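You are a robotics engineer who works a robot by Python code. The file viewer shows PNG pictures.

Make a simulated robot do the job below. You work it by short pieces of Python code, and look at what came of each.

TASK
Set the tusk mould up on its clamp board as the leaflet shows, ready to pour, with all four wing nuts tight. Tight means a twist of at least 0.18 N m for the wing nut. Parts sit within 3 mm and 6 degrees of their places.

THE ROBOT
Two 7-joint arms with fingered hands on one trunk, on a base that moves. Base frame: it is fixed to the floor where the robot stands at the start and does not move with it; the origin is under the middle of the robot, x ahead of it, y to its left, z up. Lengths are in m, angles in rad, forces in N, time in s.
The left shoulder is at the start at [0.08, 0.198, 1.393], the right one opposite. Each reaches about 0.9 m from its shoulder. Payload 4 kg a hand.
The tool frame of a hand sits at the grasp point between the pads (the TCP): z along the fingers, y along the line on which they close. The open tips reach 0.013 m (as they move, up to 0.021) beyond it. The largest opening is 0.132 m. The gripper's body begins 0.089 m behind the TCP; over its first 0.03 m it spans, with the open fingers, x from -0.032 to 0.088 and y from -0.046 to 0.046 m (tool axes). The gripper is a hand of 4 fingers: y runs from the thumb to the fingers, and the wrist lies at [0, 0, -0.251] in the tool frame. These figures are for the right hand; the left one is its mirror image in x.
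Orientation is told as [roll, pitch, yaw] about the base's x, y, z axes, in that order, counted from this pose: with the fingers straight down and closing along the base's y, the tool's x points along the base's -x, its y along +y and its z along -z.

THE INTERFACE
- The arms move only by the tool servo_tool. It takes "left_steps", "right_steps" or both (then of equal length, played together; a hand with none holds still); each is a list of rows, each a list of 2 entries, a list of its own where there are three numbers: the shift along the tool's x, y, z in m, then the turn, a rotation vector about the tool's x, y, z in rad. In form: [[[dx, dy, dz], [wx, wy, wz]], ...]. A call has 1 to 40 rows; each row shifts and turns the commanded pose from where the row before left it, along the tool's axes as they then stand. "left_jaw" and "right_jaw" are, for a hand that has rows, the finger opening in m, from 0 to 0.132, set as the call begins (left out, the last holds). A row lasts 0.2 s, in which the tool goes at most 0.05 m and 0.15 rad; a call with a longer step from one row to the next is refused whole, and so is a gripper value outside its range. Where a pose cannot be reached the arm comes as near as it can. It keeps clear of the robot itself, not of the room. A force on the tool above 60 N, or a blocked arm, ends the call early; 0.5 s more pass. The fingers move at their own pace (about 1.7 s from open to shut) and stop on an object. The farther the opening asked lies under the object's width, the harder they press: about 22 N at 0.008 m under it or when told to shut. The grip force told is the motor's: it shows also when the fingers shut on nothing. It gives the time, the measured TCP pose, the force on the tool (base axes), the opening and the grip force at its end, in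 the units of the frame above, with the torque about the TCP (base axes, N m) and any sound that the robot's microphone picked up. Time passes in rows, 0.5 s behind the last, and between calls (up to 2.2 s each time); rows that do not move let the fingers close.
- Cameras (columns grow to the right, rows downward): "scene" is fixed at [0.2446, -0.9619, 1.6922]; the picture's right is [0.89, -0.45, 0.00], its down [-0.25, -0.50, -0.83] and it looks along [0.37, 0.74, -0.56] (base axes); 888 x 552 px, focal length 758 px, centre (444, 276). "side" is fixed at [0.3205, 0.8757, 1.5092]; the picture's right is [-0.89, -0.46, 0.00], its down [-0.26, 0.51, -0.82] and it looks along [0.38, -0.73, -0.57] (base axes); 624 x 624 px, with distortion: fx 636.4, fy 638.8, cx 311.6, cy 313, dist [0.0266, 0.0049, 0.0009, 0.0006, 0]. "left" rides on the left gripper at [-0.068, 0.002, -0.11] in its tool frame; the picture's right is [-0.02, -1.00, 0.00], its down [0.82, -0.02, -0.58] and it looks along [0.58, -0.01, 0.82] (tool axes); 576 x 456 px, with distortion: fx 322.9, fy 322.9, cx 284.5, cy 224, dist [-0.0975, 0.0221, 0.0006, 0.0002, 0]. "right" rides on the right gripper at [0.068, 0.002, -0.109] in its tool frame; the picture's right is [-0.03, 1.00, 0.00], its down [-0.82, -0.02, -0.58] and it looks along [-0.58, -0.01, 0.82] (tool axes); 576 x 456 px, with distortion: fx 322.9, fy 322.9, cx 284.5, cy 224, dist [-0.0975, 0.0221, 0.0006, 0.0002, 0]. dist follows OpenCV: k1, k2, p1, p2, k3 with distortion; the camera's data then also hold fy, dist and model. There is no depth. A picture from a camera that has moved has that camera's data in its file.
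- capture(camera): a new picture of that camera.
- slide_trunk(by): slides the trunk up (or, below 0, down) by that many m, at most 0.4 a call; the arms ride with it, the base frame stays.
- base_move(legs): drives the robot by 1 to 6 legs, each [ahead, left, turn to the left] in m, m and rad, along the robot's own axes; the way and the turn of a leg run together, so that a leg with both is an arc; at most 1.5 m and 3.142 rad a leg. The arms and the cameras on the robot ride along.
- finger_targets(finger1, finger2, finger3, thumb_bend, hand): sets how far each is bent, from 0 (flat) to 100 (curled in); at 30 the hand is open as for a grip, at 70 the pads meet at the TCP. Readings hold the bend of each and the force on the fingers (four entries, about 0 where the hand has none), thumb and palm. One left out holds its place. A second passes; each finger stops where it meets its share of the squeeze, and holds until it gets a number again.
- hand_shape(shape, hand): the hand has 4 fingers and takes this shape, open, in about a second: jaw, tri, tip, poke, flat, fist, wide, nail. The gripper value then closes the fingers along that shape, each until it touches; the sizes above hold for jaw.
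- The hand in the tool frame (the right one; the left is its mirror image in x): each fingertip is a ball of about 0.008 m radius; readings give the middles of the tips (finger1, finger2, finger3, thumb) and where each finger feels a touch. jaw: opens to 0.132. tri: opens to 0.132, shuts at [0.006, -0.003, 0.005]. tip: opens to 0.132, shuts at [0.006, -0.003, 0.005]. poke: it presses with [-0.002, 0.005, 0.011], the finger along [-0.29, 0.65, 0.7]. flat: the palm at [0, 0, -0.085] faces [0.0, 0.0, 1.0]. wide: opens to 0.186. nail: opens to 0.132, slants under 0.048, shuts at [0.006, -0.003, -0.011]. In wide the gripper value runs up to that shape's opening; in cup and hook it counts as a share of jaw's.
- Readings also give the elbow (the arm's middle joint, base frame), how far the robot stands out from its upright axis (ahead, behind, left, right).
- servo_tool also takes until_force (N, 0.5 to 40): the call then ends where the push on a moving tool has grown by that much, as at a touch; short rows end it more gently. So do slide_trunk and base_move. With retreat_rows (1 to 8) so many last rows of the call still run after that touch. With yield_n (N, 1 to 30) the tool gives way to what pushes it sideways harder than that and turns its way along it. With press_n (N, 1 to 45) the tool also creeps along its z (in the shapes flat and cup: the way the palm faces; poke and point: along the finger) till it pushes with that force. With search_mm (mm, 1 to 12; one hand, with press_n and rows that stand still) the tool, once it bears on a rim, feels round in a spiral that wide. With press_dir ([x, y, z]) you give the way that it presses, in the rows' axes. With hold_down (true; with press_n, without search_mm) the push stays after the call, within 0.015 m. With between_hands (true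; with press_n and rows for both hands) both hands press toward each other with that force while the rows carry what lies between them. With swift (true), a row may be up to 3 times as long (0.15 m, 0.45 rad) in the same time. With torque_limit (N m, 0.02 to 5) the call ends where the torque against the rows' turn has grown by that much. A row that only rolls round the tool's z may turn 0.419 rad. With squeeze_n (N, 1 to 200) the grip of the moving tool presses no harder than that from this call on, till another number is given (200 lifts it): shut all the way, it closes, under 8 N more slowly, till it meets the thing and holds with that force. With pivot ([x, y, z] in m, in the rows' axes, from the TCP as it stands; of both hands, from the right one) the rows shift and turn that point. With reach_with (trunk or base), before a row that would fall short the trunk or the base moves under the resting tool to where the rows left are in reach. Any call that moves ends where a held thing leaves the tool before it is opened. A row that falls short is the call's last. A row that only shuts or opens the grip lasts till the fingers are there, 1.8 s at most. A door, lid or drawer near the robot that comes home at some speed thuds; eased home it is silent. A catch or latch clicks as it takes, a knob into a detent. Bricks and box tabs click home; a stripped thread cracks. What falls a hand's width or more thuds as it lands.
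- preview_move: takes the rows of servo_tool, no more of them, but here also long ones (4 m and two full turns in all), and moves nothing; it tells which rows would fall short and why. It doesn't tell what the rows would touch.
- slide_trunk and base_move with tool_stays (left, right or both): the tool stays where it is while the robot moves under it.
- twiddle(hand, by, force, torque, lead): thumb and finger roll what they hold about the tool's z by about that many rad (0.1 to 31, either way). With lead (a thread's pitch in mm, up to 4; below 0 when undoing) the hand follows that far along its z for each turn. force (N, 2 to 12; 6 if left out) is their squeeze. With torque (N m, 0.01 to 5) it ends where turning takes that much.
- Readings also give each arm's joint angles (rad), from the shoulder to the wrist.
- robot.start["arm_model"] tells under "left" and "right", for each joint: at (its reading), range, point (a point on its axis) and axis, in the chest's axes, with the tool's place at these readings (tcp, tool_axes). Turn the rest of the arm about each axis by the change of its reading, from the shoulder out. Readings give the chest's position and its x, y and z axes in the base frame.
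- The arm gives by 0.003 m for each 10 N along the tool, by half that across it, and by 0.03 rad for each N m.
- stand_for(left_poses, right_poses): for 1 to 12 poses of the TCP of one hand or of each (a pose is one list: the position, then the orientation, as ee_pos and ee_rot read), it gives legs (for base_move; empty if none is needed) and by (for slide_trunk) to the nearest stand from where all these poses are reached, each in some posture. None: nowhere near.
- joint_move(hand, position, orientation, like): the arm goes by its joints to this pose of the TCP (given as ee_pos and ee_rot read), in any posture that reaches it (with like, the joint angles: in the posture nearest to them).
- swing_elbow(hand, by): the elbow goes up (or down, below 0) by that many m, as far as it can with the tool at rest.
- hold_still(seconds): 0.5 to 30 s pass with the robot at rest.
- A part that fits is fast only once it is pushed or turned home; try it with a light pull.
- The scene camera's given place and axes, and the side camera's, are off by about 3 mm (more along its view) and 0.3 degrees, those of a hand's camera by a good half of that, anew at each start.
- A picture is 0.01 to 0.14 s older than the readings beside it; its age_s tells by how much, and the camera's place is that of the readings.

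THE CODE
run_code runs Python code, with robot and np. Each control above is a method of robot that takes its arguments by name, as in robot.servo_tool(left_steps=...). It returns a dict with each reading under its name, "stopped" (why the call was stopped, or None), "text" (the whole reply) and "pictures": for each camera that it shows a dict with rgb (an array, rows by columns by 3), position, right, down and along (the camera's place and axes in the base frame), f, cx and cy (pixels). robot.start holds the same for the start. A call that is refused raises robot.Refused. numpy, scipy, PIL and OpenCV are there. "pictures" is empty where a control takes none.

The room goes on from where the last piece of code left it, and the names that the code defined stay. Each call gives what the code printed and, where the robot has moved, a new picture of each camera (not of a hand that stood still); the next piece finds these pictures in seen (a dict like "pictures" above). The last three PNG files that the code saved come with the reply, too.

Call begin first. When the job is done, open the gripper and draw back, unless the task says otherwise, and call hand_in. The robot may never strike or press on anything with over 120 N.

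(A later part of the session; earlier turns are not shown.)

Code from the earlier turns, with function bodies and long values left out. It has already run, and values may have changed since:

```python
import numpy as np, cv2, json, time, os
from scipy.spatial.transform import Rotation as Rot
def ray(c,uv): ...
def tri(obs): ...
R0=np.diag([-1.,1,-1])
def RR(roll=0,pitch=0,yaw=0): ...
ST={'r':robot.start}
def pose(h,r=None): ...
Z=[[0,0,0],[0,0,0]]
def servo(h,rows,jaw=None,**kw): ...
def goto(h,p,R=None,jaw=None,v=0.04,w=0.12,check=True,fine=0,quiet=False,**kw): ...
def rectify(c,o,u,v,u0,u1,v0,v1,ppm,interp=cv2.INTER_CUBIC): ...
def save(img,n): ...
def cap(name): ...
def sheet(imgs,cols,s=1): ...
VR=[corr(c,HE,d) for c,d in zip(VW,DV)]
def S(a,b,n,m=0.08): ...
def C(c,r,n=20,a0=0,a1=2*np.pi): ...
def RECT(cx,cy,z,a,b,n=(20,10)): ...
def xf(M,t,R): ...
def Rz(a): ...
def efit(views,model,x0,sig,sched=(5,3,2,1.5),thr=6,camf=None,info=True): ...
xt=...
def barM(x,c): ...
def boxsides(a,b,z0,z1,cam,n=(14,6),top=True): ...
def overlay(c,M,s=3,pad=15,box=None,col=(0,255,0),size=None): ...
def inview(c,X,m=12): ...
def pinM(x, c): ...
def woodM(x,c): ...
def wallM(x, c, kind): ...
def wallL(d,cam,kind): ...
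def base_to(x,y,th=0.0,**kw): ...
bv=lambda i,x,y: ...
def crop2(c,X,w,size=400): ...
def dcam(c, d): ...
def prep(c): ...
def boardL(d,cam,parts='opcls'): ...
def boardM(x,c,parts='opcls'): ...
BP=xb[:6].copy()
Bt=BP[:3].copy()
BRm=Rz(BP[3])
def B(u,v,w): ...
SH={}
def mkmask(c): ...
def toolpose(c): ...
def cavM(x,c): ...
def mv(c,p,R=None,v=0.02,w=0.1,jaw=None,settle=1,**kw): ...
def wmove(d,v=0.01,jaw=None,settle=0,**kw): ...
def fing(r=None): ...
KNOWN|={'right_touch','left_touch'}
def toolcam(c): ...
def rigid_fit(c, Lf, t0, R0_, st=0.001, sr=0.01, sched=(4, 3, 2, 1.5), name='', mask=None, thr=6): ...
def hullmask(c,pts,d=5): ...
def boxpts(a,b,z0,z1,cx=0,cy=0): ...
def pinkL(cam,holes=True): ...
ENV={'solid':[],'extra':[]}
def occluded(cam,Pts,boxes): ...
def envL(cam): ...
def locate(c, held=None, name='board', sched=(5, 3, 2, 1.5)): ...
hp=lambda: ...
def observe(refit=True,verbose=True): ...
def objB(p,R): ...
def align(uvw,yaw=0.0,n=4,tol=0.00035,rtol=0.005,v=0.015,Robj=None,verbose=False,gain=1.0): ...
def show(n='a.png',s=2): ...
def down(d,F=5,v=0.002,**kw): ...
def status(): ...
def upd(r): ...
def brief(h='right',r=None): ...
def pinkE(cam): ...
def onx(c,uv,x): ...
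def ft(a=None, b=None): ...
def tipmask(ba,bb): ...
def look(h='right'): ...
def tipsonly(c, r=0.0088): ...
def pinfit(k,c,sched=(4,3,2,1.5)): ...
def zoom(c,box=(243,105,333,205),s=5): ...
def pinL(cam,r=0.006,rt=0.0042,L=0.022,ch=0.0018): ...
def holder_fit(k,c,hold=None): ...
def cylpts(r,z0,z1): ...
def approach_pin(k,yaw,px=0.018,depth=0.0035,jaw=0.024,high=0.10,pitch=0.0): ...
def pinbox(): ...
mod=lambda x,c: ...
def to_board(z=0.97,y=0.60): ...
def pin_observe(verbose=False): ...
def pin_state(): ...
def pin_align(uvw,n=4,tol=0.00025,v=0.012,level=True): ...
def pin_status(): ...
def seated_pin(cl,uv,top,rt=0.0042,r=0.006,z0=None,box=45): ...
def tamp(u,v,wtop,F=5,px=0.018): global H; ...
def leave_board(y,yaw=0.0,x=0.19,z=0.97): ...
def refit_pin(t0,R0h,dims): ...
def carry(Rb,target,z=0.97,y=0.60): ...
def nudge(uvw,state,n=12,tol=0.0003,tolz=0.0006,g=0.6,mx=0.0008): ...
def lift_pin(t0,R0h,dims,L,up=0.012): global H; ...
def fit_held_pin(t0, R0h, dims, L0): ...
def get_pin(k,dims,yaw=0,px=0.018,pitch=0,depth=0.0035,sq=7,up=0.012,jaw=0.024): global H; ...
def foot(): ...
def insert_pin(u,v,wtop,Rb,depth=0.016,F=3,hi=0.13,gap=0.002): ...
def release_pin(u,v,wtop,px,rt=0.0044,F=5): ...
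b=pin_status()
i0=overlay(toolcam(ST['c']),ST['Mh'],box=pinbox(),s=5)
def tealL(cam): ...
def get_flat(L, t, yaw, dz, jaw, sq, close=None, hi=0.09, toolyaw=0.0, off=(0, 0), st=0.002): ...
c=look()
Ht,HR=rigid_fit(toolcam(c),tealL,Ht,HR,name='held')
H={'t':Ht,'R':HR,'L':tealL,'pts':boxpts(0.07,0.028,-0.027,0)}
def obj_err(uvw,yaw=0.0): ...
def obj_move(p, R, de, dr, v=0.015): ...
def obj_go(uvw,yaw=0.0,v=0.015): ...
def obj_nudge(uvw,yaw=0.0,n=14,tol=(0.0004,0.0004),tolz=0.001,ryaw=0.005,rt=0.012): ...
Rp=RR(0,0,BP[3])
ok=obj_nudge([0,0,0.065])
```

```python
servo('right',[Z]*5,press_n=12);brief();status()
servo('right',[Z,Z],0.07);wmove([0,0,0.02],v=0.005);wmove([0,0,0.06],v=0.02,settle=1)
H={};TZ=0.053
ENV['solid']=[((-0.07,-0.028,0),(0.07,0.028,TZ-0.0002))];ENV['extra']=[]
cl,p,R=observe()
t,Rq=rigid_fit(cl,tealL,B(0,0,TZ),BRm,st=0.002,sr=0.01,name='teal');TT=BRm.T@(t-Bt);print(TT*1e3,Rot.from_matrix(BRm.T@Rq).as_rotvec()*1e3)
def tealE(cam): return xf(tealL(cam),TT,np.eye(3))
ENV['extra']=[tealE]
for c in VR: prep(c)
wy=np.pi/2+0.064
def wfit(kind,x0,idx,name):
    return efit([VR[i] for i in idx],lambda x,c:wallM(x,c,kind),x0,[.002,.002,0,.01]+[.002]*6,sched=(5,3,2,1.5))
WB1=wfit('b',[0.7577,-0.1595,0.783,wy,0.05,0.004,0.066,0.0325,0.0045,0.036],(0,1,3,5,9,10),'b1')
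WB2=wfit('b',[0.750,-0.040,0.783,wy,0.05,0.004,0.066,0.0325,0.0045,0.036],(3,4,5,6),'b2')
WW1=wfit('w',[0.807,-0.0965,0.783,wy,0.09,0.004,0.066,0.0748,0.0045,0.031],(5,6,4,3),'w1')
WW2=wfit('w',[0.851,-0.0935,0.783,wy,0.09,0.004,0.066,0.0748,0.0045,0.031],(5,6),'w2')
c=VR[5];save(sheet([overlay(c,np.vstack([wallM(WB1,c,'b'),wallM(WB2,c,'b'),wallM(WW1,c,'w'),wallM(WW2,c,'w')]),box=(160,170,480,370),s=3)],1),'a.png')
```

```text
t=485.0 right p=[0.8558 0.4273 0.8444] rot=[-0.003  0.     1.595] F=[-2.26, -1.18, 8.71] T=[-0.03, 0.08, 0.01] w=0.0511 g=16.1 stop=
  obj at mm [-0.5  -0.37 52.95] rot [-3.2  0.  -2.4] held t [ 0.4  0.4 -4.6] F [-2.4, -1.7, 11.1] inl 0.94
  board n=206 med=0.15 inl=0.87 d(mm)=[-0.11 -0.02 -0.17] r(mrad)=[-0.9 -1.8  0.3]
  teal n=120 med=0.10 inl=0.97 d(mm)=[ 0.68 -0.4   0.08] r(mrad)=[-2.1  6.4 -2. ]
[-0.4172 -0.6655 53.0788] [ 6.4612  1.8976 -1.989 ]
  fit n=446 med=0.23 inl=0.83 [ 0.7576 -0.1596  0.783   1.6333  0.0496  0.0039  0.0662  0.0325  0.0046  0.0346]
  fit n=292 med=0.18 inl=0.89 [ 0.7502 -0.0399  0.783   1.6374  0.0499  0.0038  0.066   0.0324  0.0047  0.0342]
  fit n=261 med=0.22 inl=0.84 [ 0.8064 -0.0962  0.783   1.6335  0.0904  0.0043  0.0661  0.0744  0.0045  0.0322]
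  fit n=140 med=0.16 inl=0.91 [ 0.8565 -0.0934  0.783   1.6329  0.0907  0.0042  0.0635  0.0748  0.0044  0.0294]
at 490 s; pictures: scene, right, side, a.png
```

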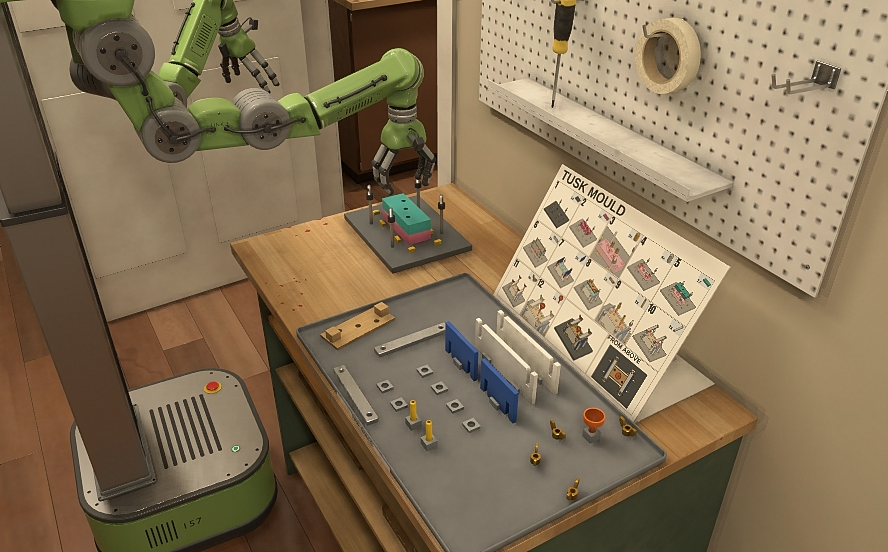

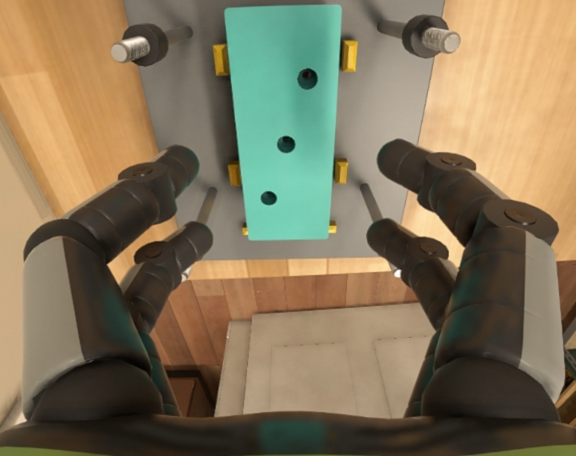

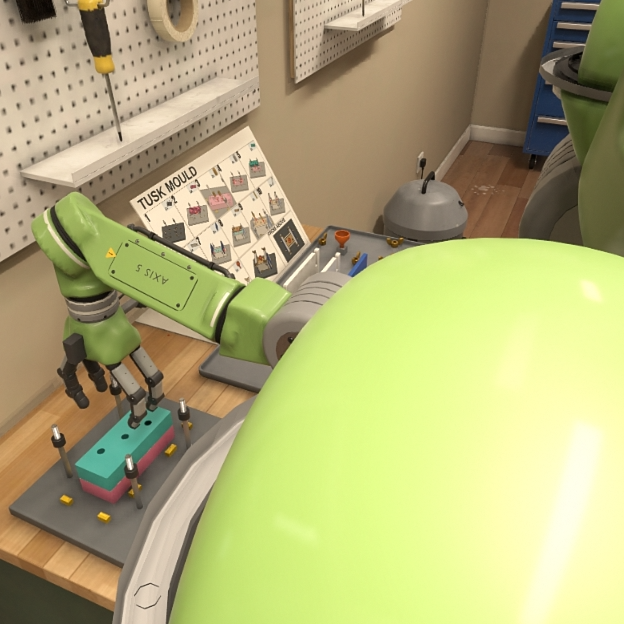

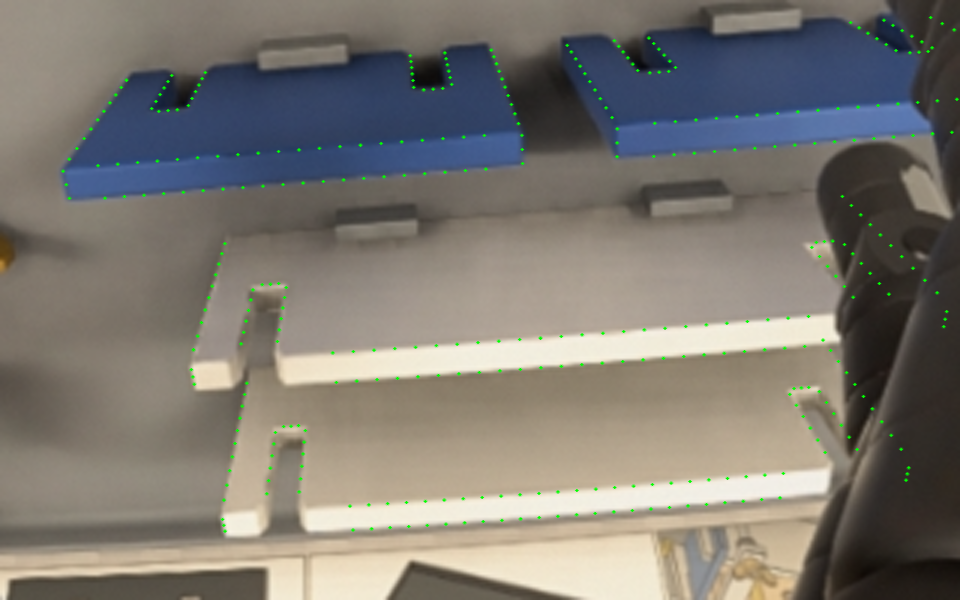

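```python
c=SH['tri',0.012][0];tc=toolcam(c);tc2=dict(tc);tc2['position']=tc['position']+[0.036,0,0]
save(cv2.resize(c['rgb'][120:340,280:560],None,fx=4,fy=4,interpolation=cv2.INTER_CUBIC),'a.png')
print(tri([(tc,(375,158)),(tc2,(356,242))]))
c=SH['jaw',0.056][0];tc=toolcam(c);tc2=dict(tc);tc2['position']=tc['position']+[0.036,0,0]
p,R=pose('right');goto('right',[p[0],p[1],0.97],R,v=0.02,quiet=True)
goto('right',[0.74,0.41,0.97],RR(0,0,1.9),jaw=0.014,quiet=True);servo('right',[Z]*4)
s_=cap('scene');p,R=pose('right')
im=np.ascontiguousarray(rectify(s_,p+R@[0.018,0,0],R[:,1],R[:,2],-0.08,0.08,-0.11,0.03,5000))
for k in range(0,800,50): cv2.line(im,(k,0),(k,700),(255,255,255) if k!=400 else (255,0,0),1)
for k in range(0,700,50): cv2.line(im,(0,k),(800,k),(255,255,255) if k!=550 else (255,0,0),1)
save(im,'b.png')
```

```text
(array([ 0.0269,  0.0277, -0.0106]), [4.1, 3.4])
at 494 s; pictures: scene, right, side, a.png, b.png
```

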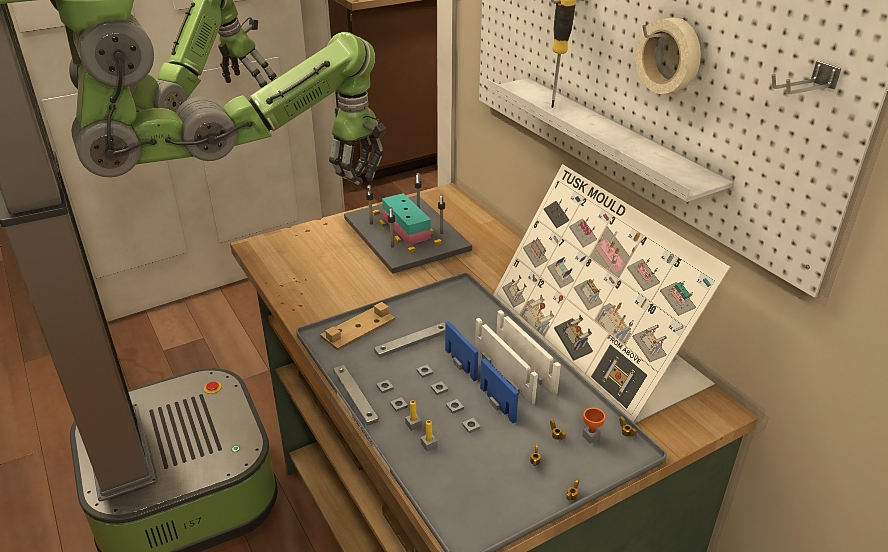

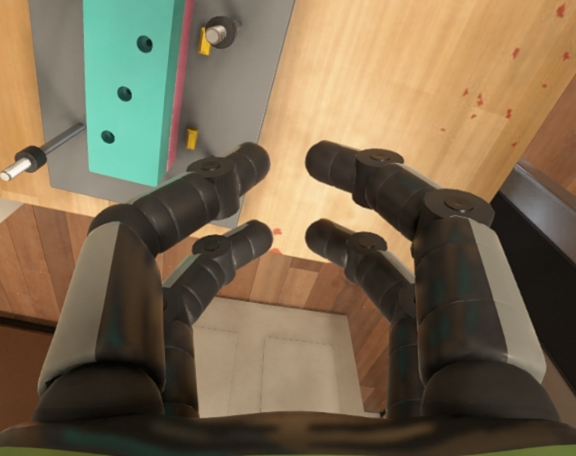

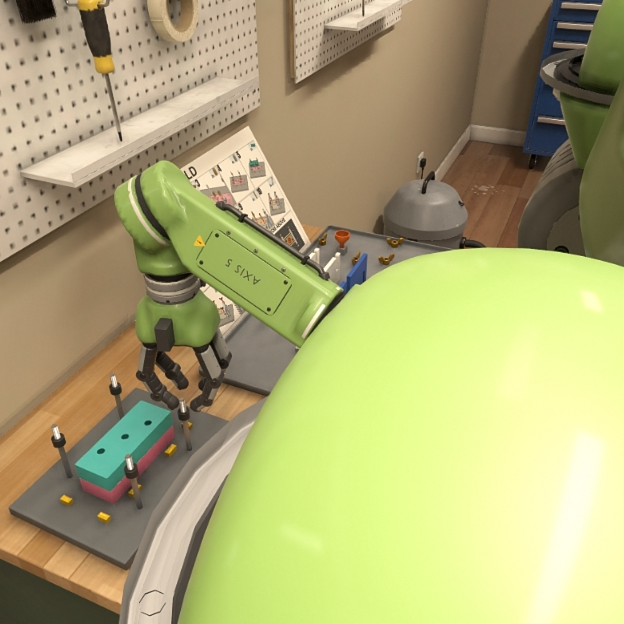

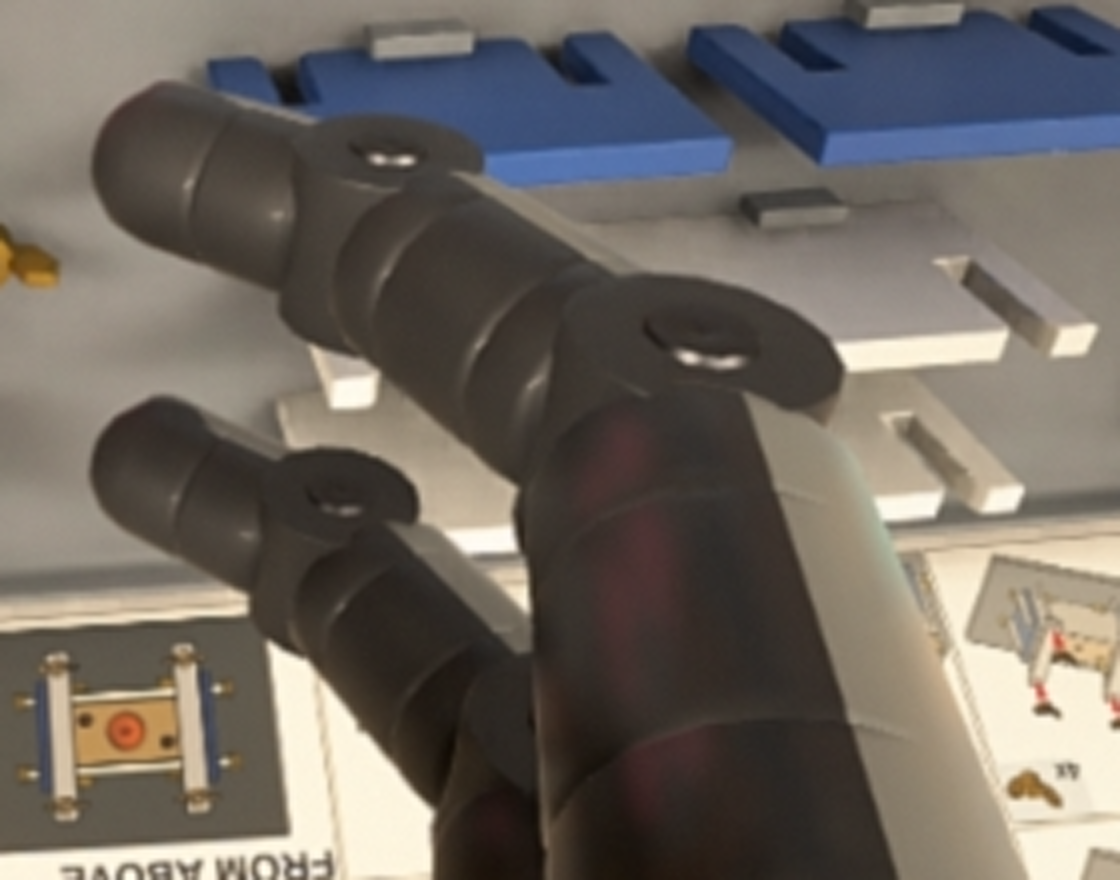

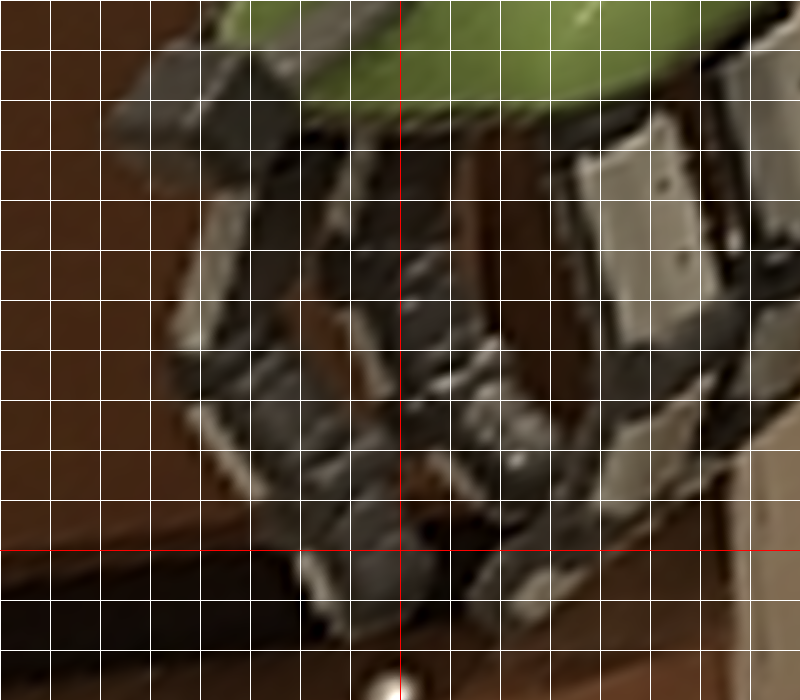

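```python
def whiteL(cam):
    a,b,sp,sh=0.0901,0.0041,0.0745,0.0045;o=[]
    for y in(-b,b): o+=[S((-sp+sh+0.003,y,0),(sp-sh-0.003,y,0),30,0.01)]
    for i in(-1,1):
        o+=[S((i*a,-b,0),(i*a,b,0),4,0.2)]
        for y in(-b,b): o+=[S((i*(sp+sh+0.003),y,0),(i*a,y,0),3,0.2)]
    s=np.sign(cam[0])
    if abs(cam[1])<0.012:
        for y in(-b,b): o+=[S((s*(sp-sh),y,-0.034),(s*(sp+sh),y,-0.034),5,0.15),S((s*(sp-sh),y,-0.034),(s*(sp-sh),y,-0.004),5,0.1)]
    return np.vstack(o)
base_to(0.23,0.08)
Ht,HR=get_flat(whiteL,[WW1[0],WW1[1],0.849],WW1[3],0.0008,0.016,14,off=(-0.012,0),st=0.0015)
save(overlay(ST['c'],ST['Mp'],box=(188,0,388,400),s=2.5),'a.png')
```

```text
base [0.2368, 0.0771, 0.015] chest [0.2411, 0.0824, 1.3024] None
  part n=82 med=0.12 inl=0.90 d(mm)=[ 0.3   0.7  -0.42] r(mrad)=[0.  0.  2.1]
  part n=77 med=0.20 inl=0.82 d(mm)=[-0.2   0.13 -0.07] r(mrad)=[ 0.   0.  -1.2]
t=502.4 right p=[ 0.8071 -0.1076  0.8492] rot=[ 0.002 -0.003  1.636] F=[0.3, 0.01, 0.26] T=[0.04, 0.02, -0.01] w=0.0154 g=0.0 stop=
  part in tool [-12.2  -0.3   0.6] inl 0.79
at 502 s; pictures: scene, right, left, side, a.png
```

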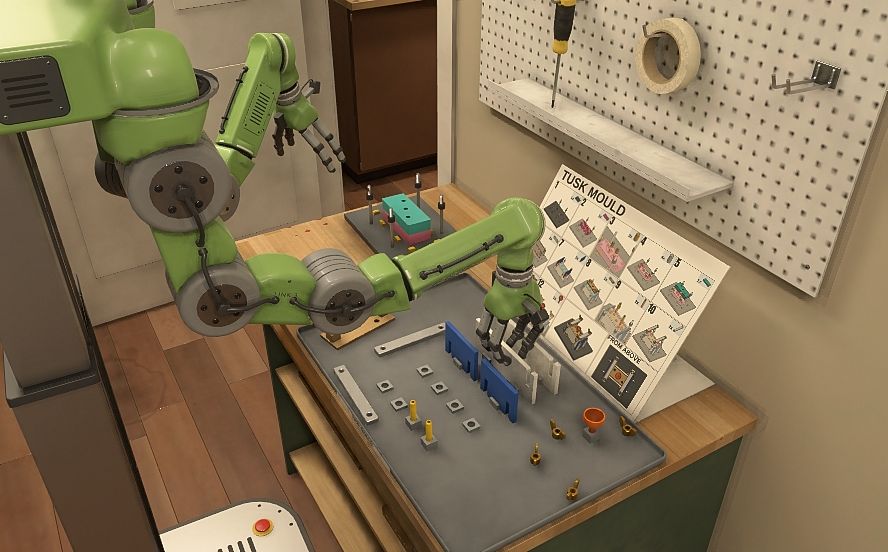

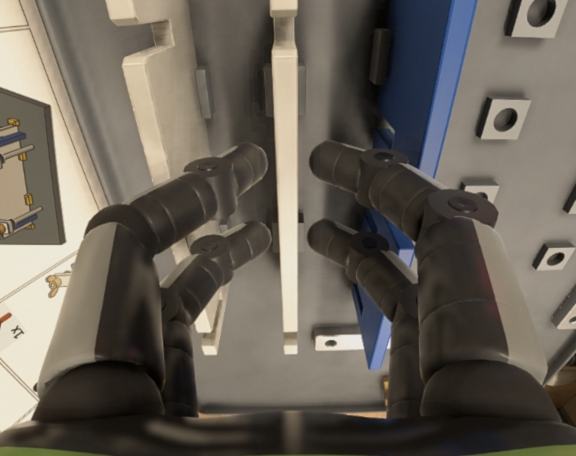

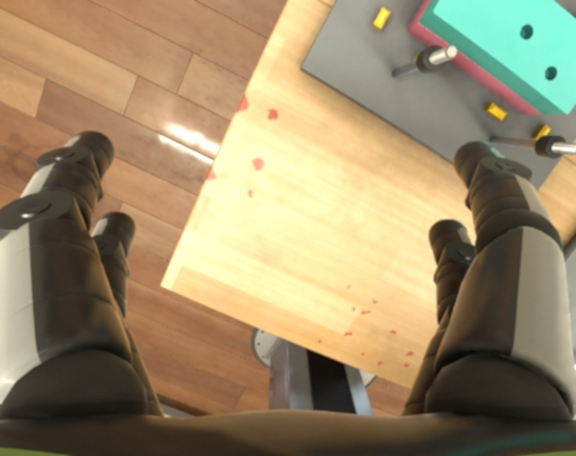

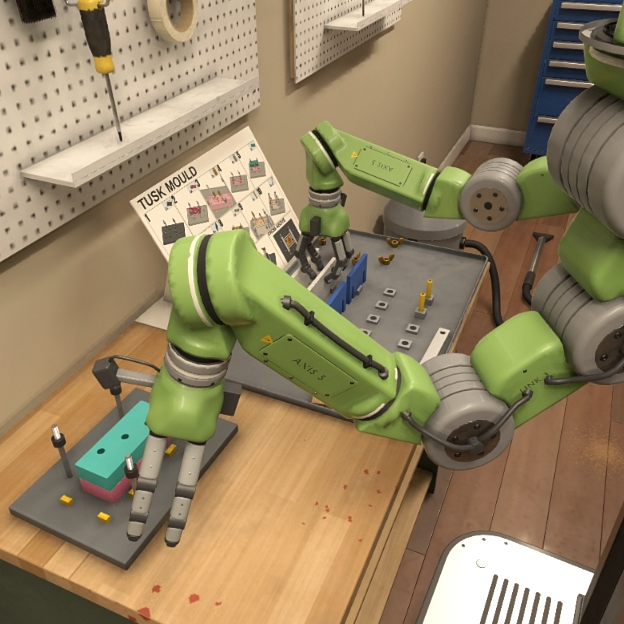

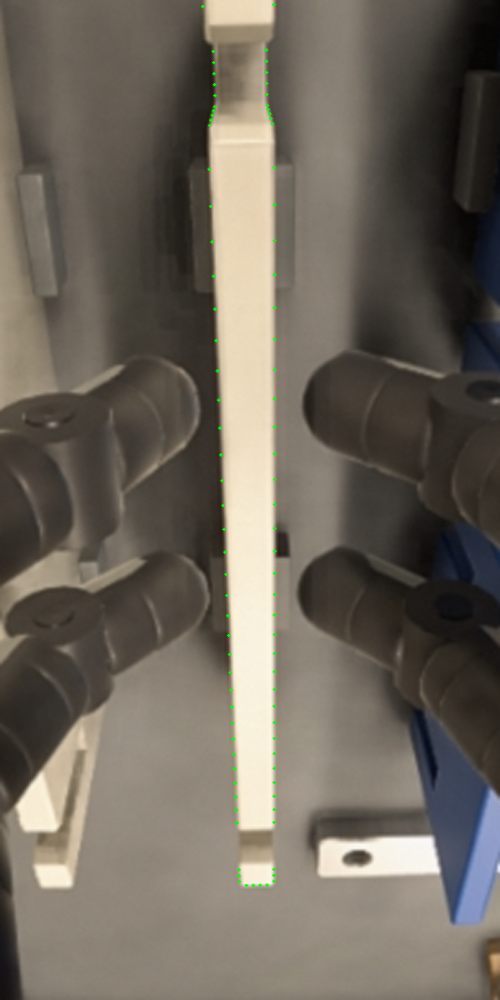

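```python
c=ST['c'];cc=toolcam(c)
def loc_on(uv,z):
    v=ray(cc,uv);o=HR.T@(cc['position']-Ht);v=HR.T@v;return (o+v*(z-o[2])/v[2])[0]*1e3
print([(n,round(loc_on((188+x/2.5,y/2.5-0.3),z),2)) for n,x,y,z in [('near outer top',240,25,0),('near outer low',240,41,-0.003),('near inner low',240,124,-0.003),('near inner top',240,143,0),('far inner top',256,829,0),('far outer low',256,864,-0.003),('far end',256,886,0)]])
def whiteL(cam):
    a,b,sp,sh,ch=0.0901,0.0041,0.0745,0.0045,0.0025;o=[]
    for y in(-b,b): o+=[S((-sp+sh+0.003,y,0),(sp-sh-0.003,y,0),30,0.01)]
    s=np.sign(cam[0]);X=lambda x,z,n=6:S((x,-b,z),(x,b,z),n,0.2)
    o+=[X(-s*a,0),X(-s*(sp-sh-ch),0),X(s*(sp-sh),-ch),X(s*(sp+sh),-ch)]
    for i in(-1,1):
        for y in(-b,b): o+=[S((i*(sp+sh+0.003),y,0),(i*a,y,0),3,0.2)]
    if abs(cam[1])<0.012:
        for y in(-b,b): o+=[S((s*(sp-sh),y,-0.034),(s*(sp+sh),y,-0.034),6,0.15),S((s*(sp-sh),y,-0.034),(s*(sp-sh),y,-0.004),5,0.1)]
    return np.vstack(o)
cc['mask']=tipsonly(c,0.007)
Ht,HR=rigid_fit(cc,whiteL,Ht,HR,st=np.array([.001,.0005,.0004]),sr=np.array([.01,.002,.003]),name='pre');print(Ht*1e3)
servo('right',[Z],0.0,squeeze_n=14);servo('right',[Z,Z]);brief();fing()
wmove([0,0,0.015],v=0.003);brief();wmove([0,0,0.075],v=0.015,settle=2);brief();fing()
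c=look();H={'t':Ht,'R':HR,'L':whiteL,'pts':boxpts(0.0905,0.0043,-0.066,0),'mask':tipsonly(c,0.006),'st':np.array([.0005,.0005,.0003]),'sr':np.array([.03,.002,.005])}
H['t'],H['R']=rigid_fit(toolcam(c),whiteL,Ht,HR,st=H['st'],sr=H['sr'],mask=H['mask'],name='held');print(H['t']*1e3,H['R'][:,2])
save(overlay(toolcam(c),ST['M'],box=(238,0,338,120),s=6),'a.png')
```

```text
[('near outer top', np.float64(-81.56)), ('near outer low', np.float64(-79.8)), ('near inner low', np.float64(-70.45)), ('near inner top', np.float64(-68.59)), ('far inner top', np.float64(68.14)), ('far outer low', np.float64(86.05)), ('far end', np.float64(90.65))]
  pre n=112 med=0.20 inl=0.79 d(mm)=[0.37 0.03 1.  ] r(mrad)=[  3.  -14.7   0.3]
[-11.8274  -0.3145   1.6374]
t=504.6 right p=[ 0.807  -0.1077  0.8497] rot=[ 0.002 -0.003  1.638] F=[0.16, -0.02, -0.08] T=[-0.01, -0.05, 0.01] w=0.0041 g=14.0 stop=
   fingers [12.2, 12.8, 12.4, 0.0, 13.0, 0.1] [[18.4, 9.5, 3.8], [-18.8, 9.9, 4.5], [-18.3, -9.3, 5.8], [17.9, -8.0, 5.2]]
t=506.1 right p=[ 0.8068 -0.1074  0.8654] rot=[ 0.002 -0.003  1.636] F=[0.0, -0.1, -0.9] T=[-0.05, -0.01, -0.03] w=0.004 g=13.9 stop=
t=507.8 right p=[ 0.8068 -0.1084  0.94  ] rot=[ 0.002 -0.003  1.636] F=[-0.42, 0.1, -0.42] T=[-0.01, 0.02, -0.05] w=0.004 g=14.1 stop=
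   fingers [12.6, 12.7, 12.4, 0.1, 12.9, 0.0] [[18.3, 10.0, 3.8], [-18.8, 9.9, 4.5], [-18.3, -9.3, 5.8], [17.9, -8.0, 5.2]]
  held n=105 med=0.42 inl=0.54 d(mm)=[-0.05  1.2  -0.69] r(mrad)=[ 2.5 -3.3  6.3]
[-11.8765   0.8882   0.9433] [ 0.015   0.0088 -0.9998]
at 508 s; pictures: scene, right, side, a.png
```

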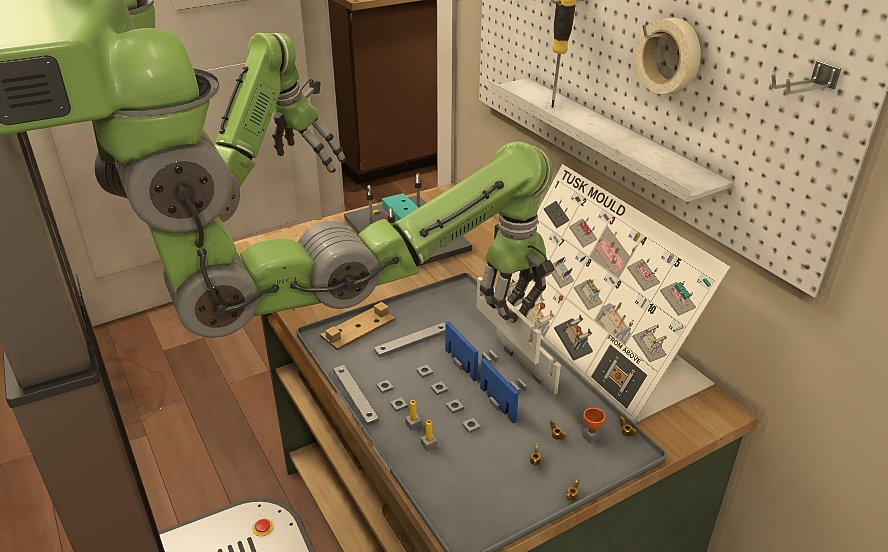

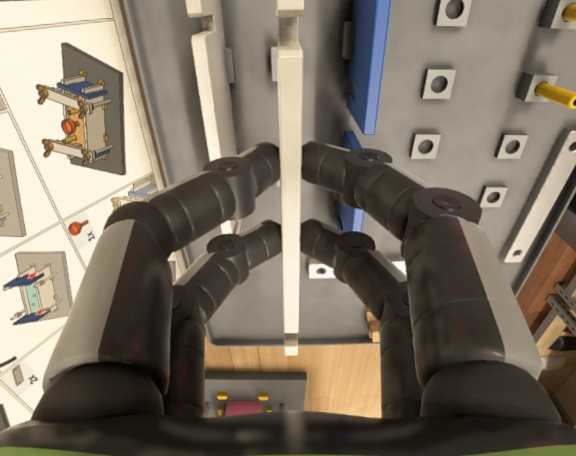

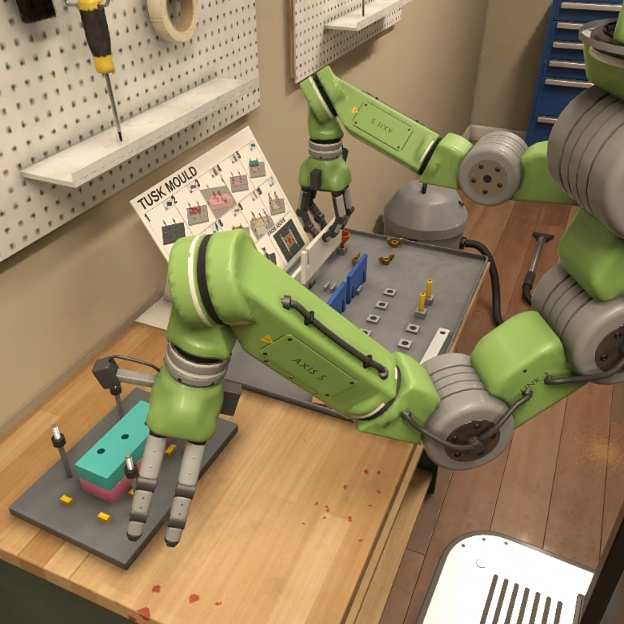

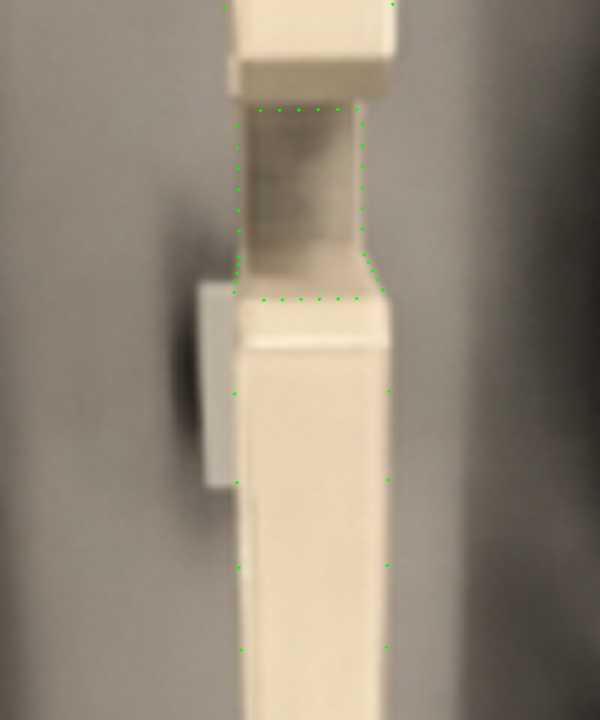

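```python
def whiteL(cam):
    a,b,sp,sh,ch=0.0904,0.0041,0.0748,0.0046,0.002;o=[]
    for y in(-b,b): o+=[S((-sp+sh+0.003,y,0),(sp-sh-0.003,y,0),30,0.01)]
    s=np.sign(cam[0]);X=lambda x,z,n=6:S((x,-b,z),(x,b,z),n,0.2)
    o+=[X(-s*a,0),X(-s*(sp-sh-ch),0),X(s*(sp-sh),-ch),X(s*(sp+sh),-ch)]
    for i in(-1,1):
        for y in(-b,b): o+=[S((i*(sp+sh+0.003),y,0),(i*a,y,0),3,0.2)]
    if abs(cam[1])<0.012:
        for y in(-b,b): o+=[S((s*(sp-sh),y,-0.034),(s*(sp+sh),y,-0.034),8,0.15),S((s*(sp-sh),y,-0.034),(s*(sp-sh),y,-0.004),5,0.1)]
    return np.vstack(o)
H['L']=whiteL;H['st']=np.array([.0005,.0005,0]);H['sr']=np.array([.03,0,.005]);H['t']=np.array([-0.0121,0.0009,0.0006]);H['R']=Rot.from_rotvec([0.01,-0.003,0.006]).as_matrix()@R0
carry(Rp,B(-0.012,-0.0335,0.185),z=0.975)
cl,p,R=observe();print(H['t']*1e3,H['R'][:,2],objB(p,R))
im1=overlay(toolcam(ST['c']),ST['Mh'],box=(238,0,338,120),s=5)
def wall_outline(t,R,a=0.0904,b=0.004,h=0.066):
    return xf(np.vstack([S((i*a,j*b,0),(i*a,j*b,-h),8,0.02) for i in(-1,1) for j in(-1,1)]+[S((-a,j*b,z),(a,j*b,z),14,0.02) for j in(-1,1) for z in(0,-h)]),t,R)
def calib_fixed(name,c=None):
    c=prep(dict(cap(name))) if c is None else c
    return c
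Sc=prep(dict(cap('scene')));Dc=prep(dict(cap('side')))
def fixed_loc(c):
    t,R=rigid_fit(c,envL,Bt,BRm,st=0.004,sr=0.004,name='fixed',sched=(6,4,2,1.5));D=BRm@R.T
    o=dict(c);o['position']=Bt+D@(c['position']-t)
    for k in('right','down','along'): o[k]=D@c[k]
    return o
SC=fixed_loc(Sc);DC=fixed_loc(Dc)
M=wall_outline(p+R@H['t'],R@H['R'])
save(sheet([im1,overlay(SC,M,size=600),overlay(DC,M,size=600)],3),'a.png')
```

```text
>> {'stops so far': 1, 'stopped in leg 1': "the robot was blocked (the scanner: something stands in the base's way); the commanded pose is now the measured one"}
base [0.2435, 0.526, -0.003] chest [0.2486, 0.5305, 1.3068] stopped in leg 1: the robot was blocked (the scanner: something stands in the base's way); the commanded pose is now the measured one
  >> {'stops so far': 1}
  >> {'stops so far': 1}
  held n=109 med=0.31 inl=0.69 d(mm)=[ 0.26 -0.16  0.  ] r(mrad)=[-6.4  0.  -5.1]
  board n=202 med=0.14 inl=0.91 d(mm)=[0.58 0.66 0.19] r(mrad)=[ 1.4  1.7 -0.4]
[-11.8421   0.7406   0.6   ] [ 0.003   0.0036 -1.    ] (array([-0.0007, -0.0333,  0.1841]), array([-0.0031, -0.0053, -0.0046]))
  fixed n=456 med=0.17 inl=0.84 d(mm)=[-7.14  6.   -5.88] r(mrad)=[1.7 2.1 4.6]
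  fixed n=430 med=0.12 inl=0.88 d(mm)=[-3.94  0.97 -1.98] r(mrad)=[ 0.1  2.2 -1.9]
at 520 s; pictures: scene, right, left, side, a.png
```

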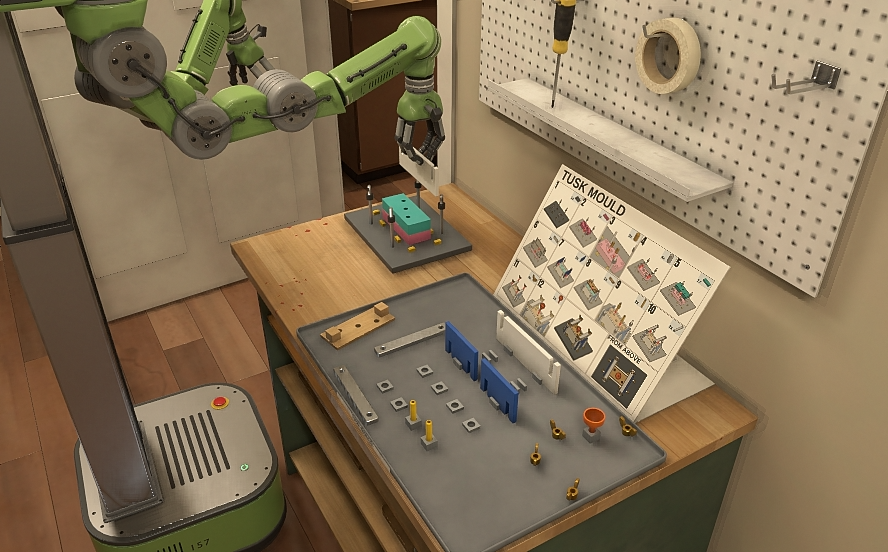

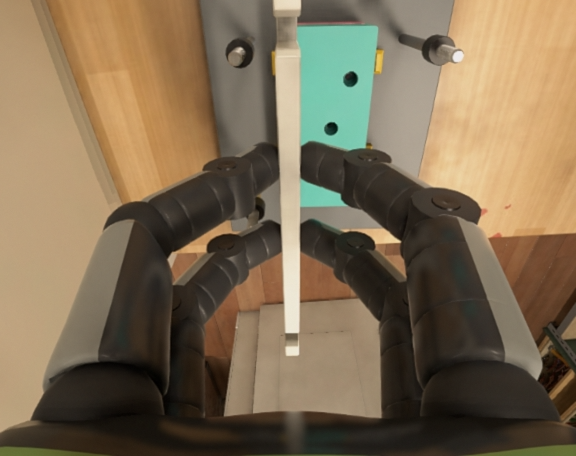

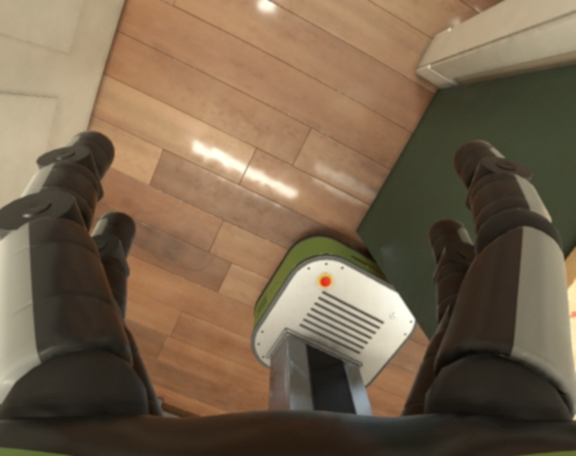

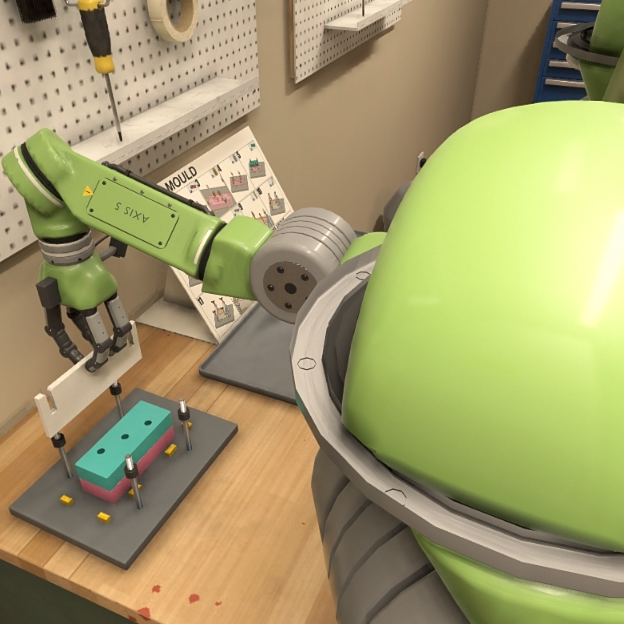

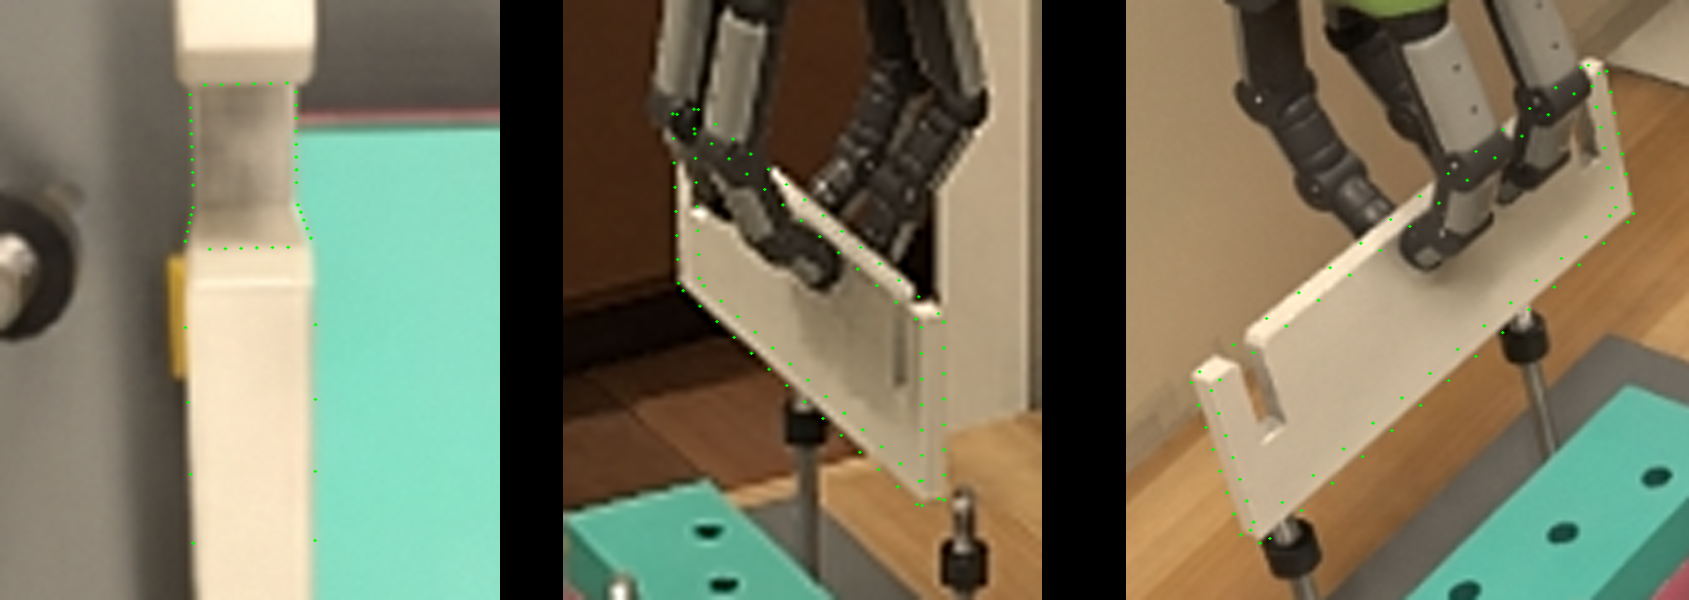

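```python
KNOWN|={'stops so far'}
obj_go([0,-0.035,0.13],v=0.015)
obj_nudge([0,-0.035,0.127],tol=(0.0006,0.0006),tolz=0.002)
down(0.045,F=3,v=0.004);status()
ok=obj_nudge([0,-0.0331,0.082],tol=(0.0004,0.0003),tolz=0.0015,ryaw=0.004,rt=0.01)
down(0.018,F=4,v=0.0015);status();fing();show(s=1.5)
```

```text
nudge True 3 [-0.7, -0.3, 4.2, 2.1, -2.0, 1.0] [-0.5, 0.5, 1.6, 1.9, -2.3, 1.4] n 187 inl 0.95
t=525.2 right p=[0.8901 0.416  0.8793] rot=[0.001 0.002 1.6  ] F=[0.0, -0.5, -1.4] T=[-0.01, 0.01, 0.0] w=0.0032 g=13.6 stop=
  obj at mm [ -0.56 -33.86  84.09] rot [-0.8 -2.4  3.4] held t [-11.8   0.8   0.6] F [0.0, -0.5, -1.4] inl 0.90
  nudge True 3 [-0.6, -0.8, 2.1, -0.7, -2.3, 3.5] [-0.3, -0.2, 0.9, -1.5, -2.1, 3.3] n 182 inl 0.94
t=529.6 right p=[0.8881 0.4162 0.8642] rot=[0.003 0.002 1.6  ] F=[-0.9, 0.1, -0.9] T=[0.03, -0.02, -0.02] w=0.0036 g=14.3 stop=stopped in row 12 (right hand): the force on the tool changed by as much as
  obj at mm [  0.1  -33.33  66.97] rot [ 7.6 -2.7  2.5] held t [-11.8   0.7   0.6] F [-0.9, 0.1, -0.9] inl 0.92
   fingers [12.0, 14.6, 14.0, 0.0, 11.8, 0.1] [[18.0, 10.1, 4.3], [-17.7, 9.1, 5.1], [-17.9, -9.0, 4.7], [18.3, -9.4, 5.1]]
at 530 s; pictures: scene, right, side, a.png
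```

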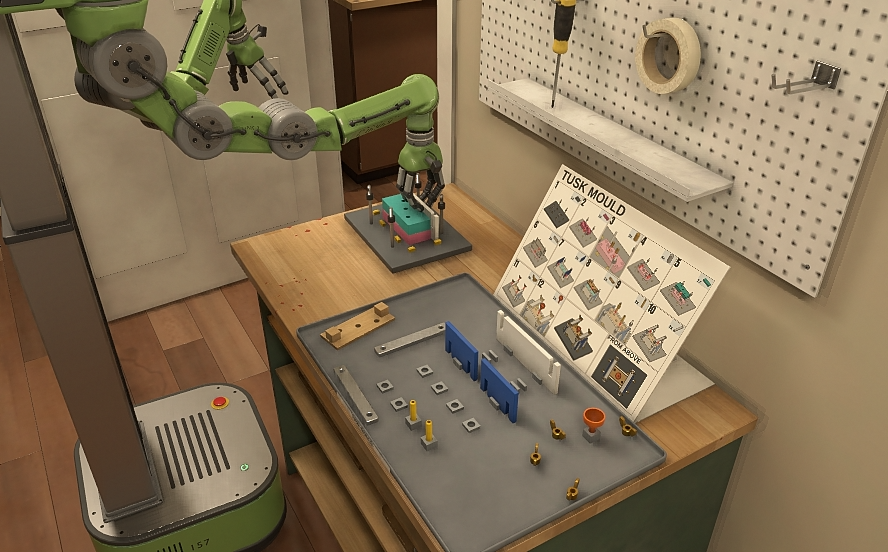

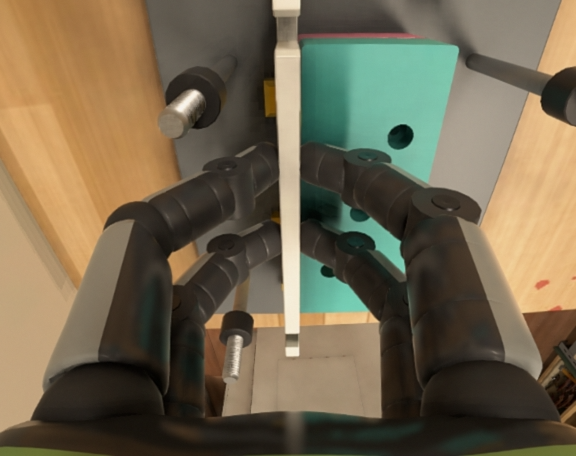

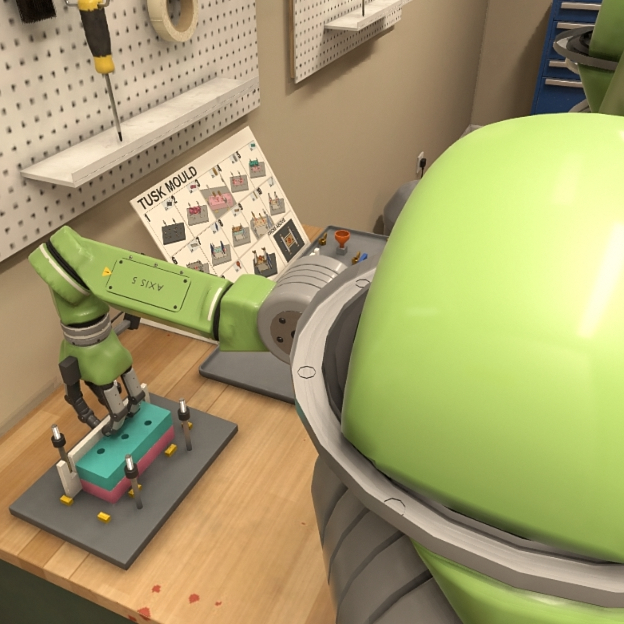

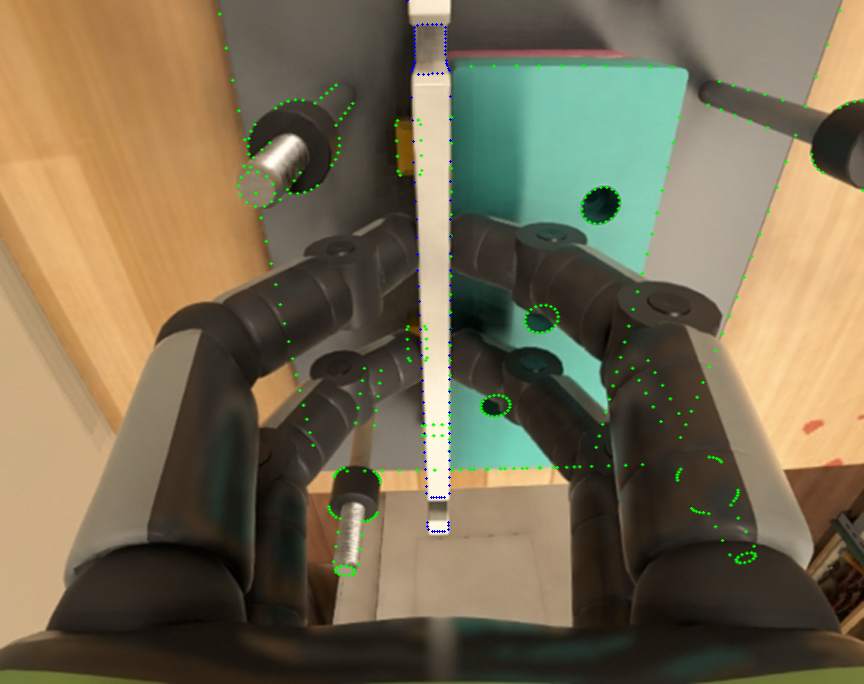

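```python
def tamp4(u,v,wtop,F=6):
    global H
    H={}
    servo('right',[Z,Z],0.0,squeeze_n=7);cl=locate(look(),name='');p,R=toolpose(cl)
    m=np.array(ST['r']['right_fingertips']).mean(0)
    mv((p,R),B(u,v,wtop+0.013)-R@m,R,v=0.006)
    down(0.010,F=2,v=0.0015);servo('right',[Z]*4,press_n=F)
    cl=locate(look(),name='');p,R=toolpose(cl);m=np.array(ST['r']['right_fingertips']).mean(0)
    print('  tips at',np.round(BRm.T@(p+R@m-Bt)*1e3,1),ST['r']['right_ft_force'])
    wmove([0,0,0.015],v=0.005)
def carry(Rb,target,z=0.97,y=0.53):
    p,R=pose('right');goto('right',[p[0],p[1],max(p[2],0.925)],R,v=0.025,quiet=True)
    bx,by,_=ST['r']['robot x, y, heading']
    goto('right',[bx+0.53,by-0.19,z],R,v=0.03,w=0.1,quiet=True)
    goto('right',[bx+0.53,by-0.19,z],Rb,v=0.03,w=0.1,quiet=True)
    base_to(0.228,y)
    goto('right',target,Rb,v=0.03,quiet=True);servo('right',[Z])
def leave_board(y,yaw=0.0,x=0.19,z=0.97):
    p,R=pose('right');goto('right',[p[0],p[1],z],R,v=0.02,quiet=True)
    goto('right',[0.74,0.36,z],RR(0,0,yaw),v=0.03,quiet=True)
    base_to(x,y)
servo('right',[Z,Z],0.016);wmove([0,0,0.02],v=0.005,settle=1)
ENV['solid'].append(((-0.07,-0.037,0),(0.07,-0.029,0.0668)));ENV['solid'].append(((-0.09,-0.037,0),(0.09,-0.029,0.032)))
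tamp4(0,-0.033,0.067)
leave_board(0.09,yaw=1.63,x=0.225)
Ht,HR=get_flat(whiteL,[0.8535,WW2[1],0.849],WW1[3],0.0008,0.016,14,off=(-0.012,0),st=0.0015)
save(overlay(ST['c'],ST['Mp'],box=(188,0,388,400),s=2),'a.png')
```

```text
t=536.1 right p=[0.8895 0.4281 0.8777] rot=[0.001 0.002 1.6  ] F=[0.6, -0.1, 0.2] T=[0.01, 0.0, -0.01] w=0.0002 g=6.8 stop=stopped in row 5 (right hand): the force on the tool changed by as much as 
  tips at [  0.  -33.2  76.5] [-0.9, 0.2, 5.5]
base [0.2303, 0.0946, 0.002] chest [0.2324, 0.098, 1.3095] None
  part n=102 med=0.23 inl=0.73 d(mm)=[ 1.71 -1.14  0.81] r(mrad)=[0.  0.  0.9]
  part n=95 med=0.33 inl=0.68 d(mm)=[ 0.55 -0.15  1.02] r(mrad)=[ 0.   0.  -0.9]
t=549.5 right p=[ 0.8552 -0.1071  0.8515] rot=[-0.005 -0.003  1.635] F=[-0.54, 0.21, -0.27] T=[-0.02, 0.01, 0.02] w=0.0161 g=0.0 stop=
  part in tool [-12.2  -0.7   1.2] inl 0.60
at 550 s; pictures: scene, right, left, side, a.png
```

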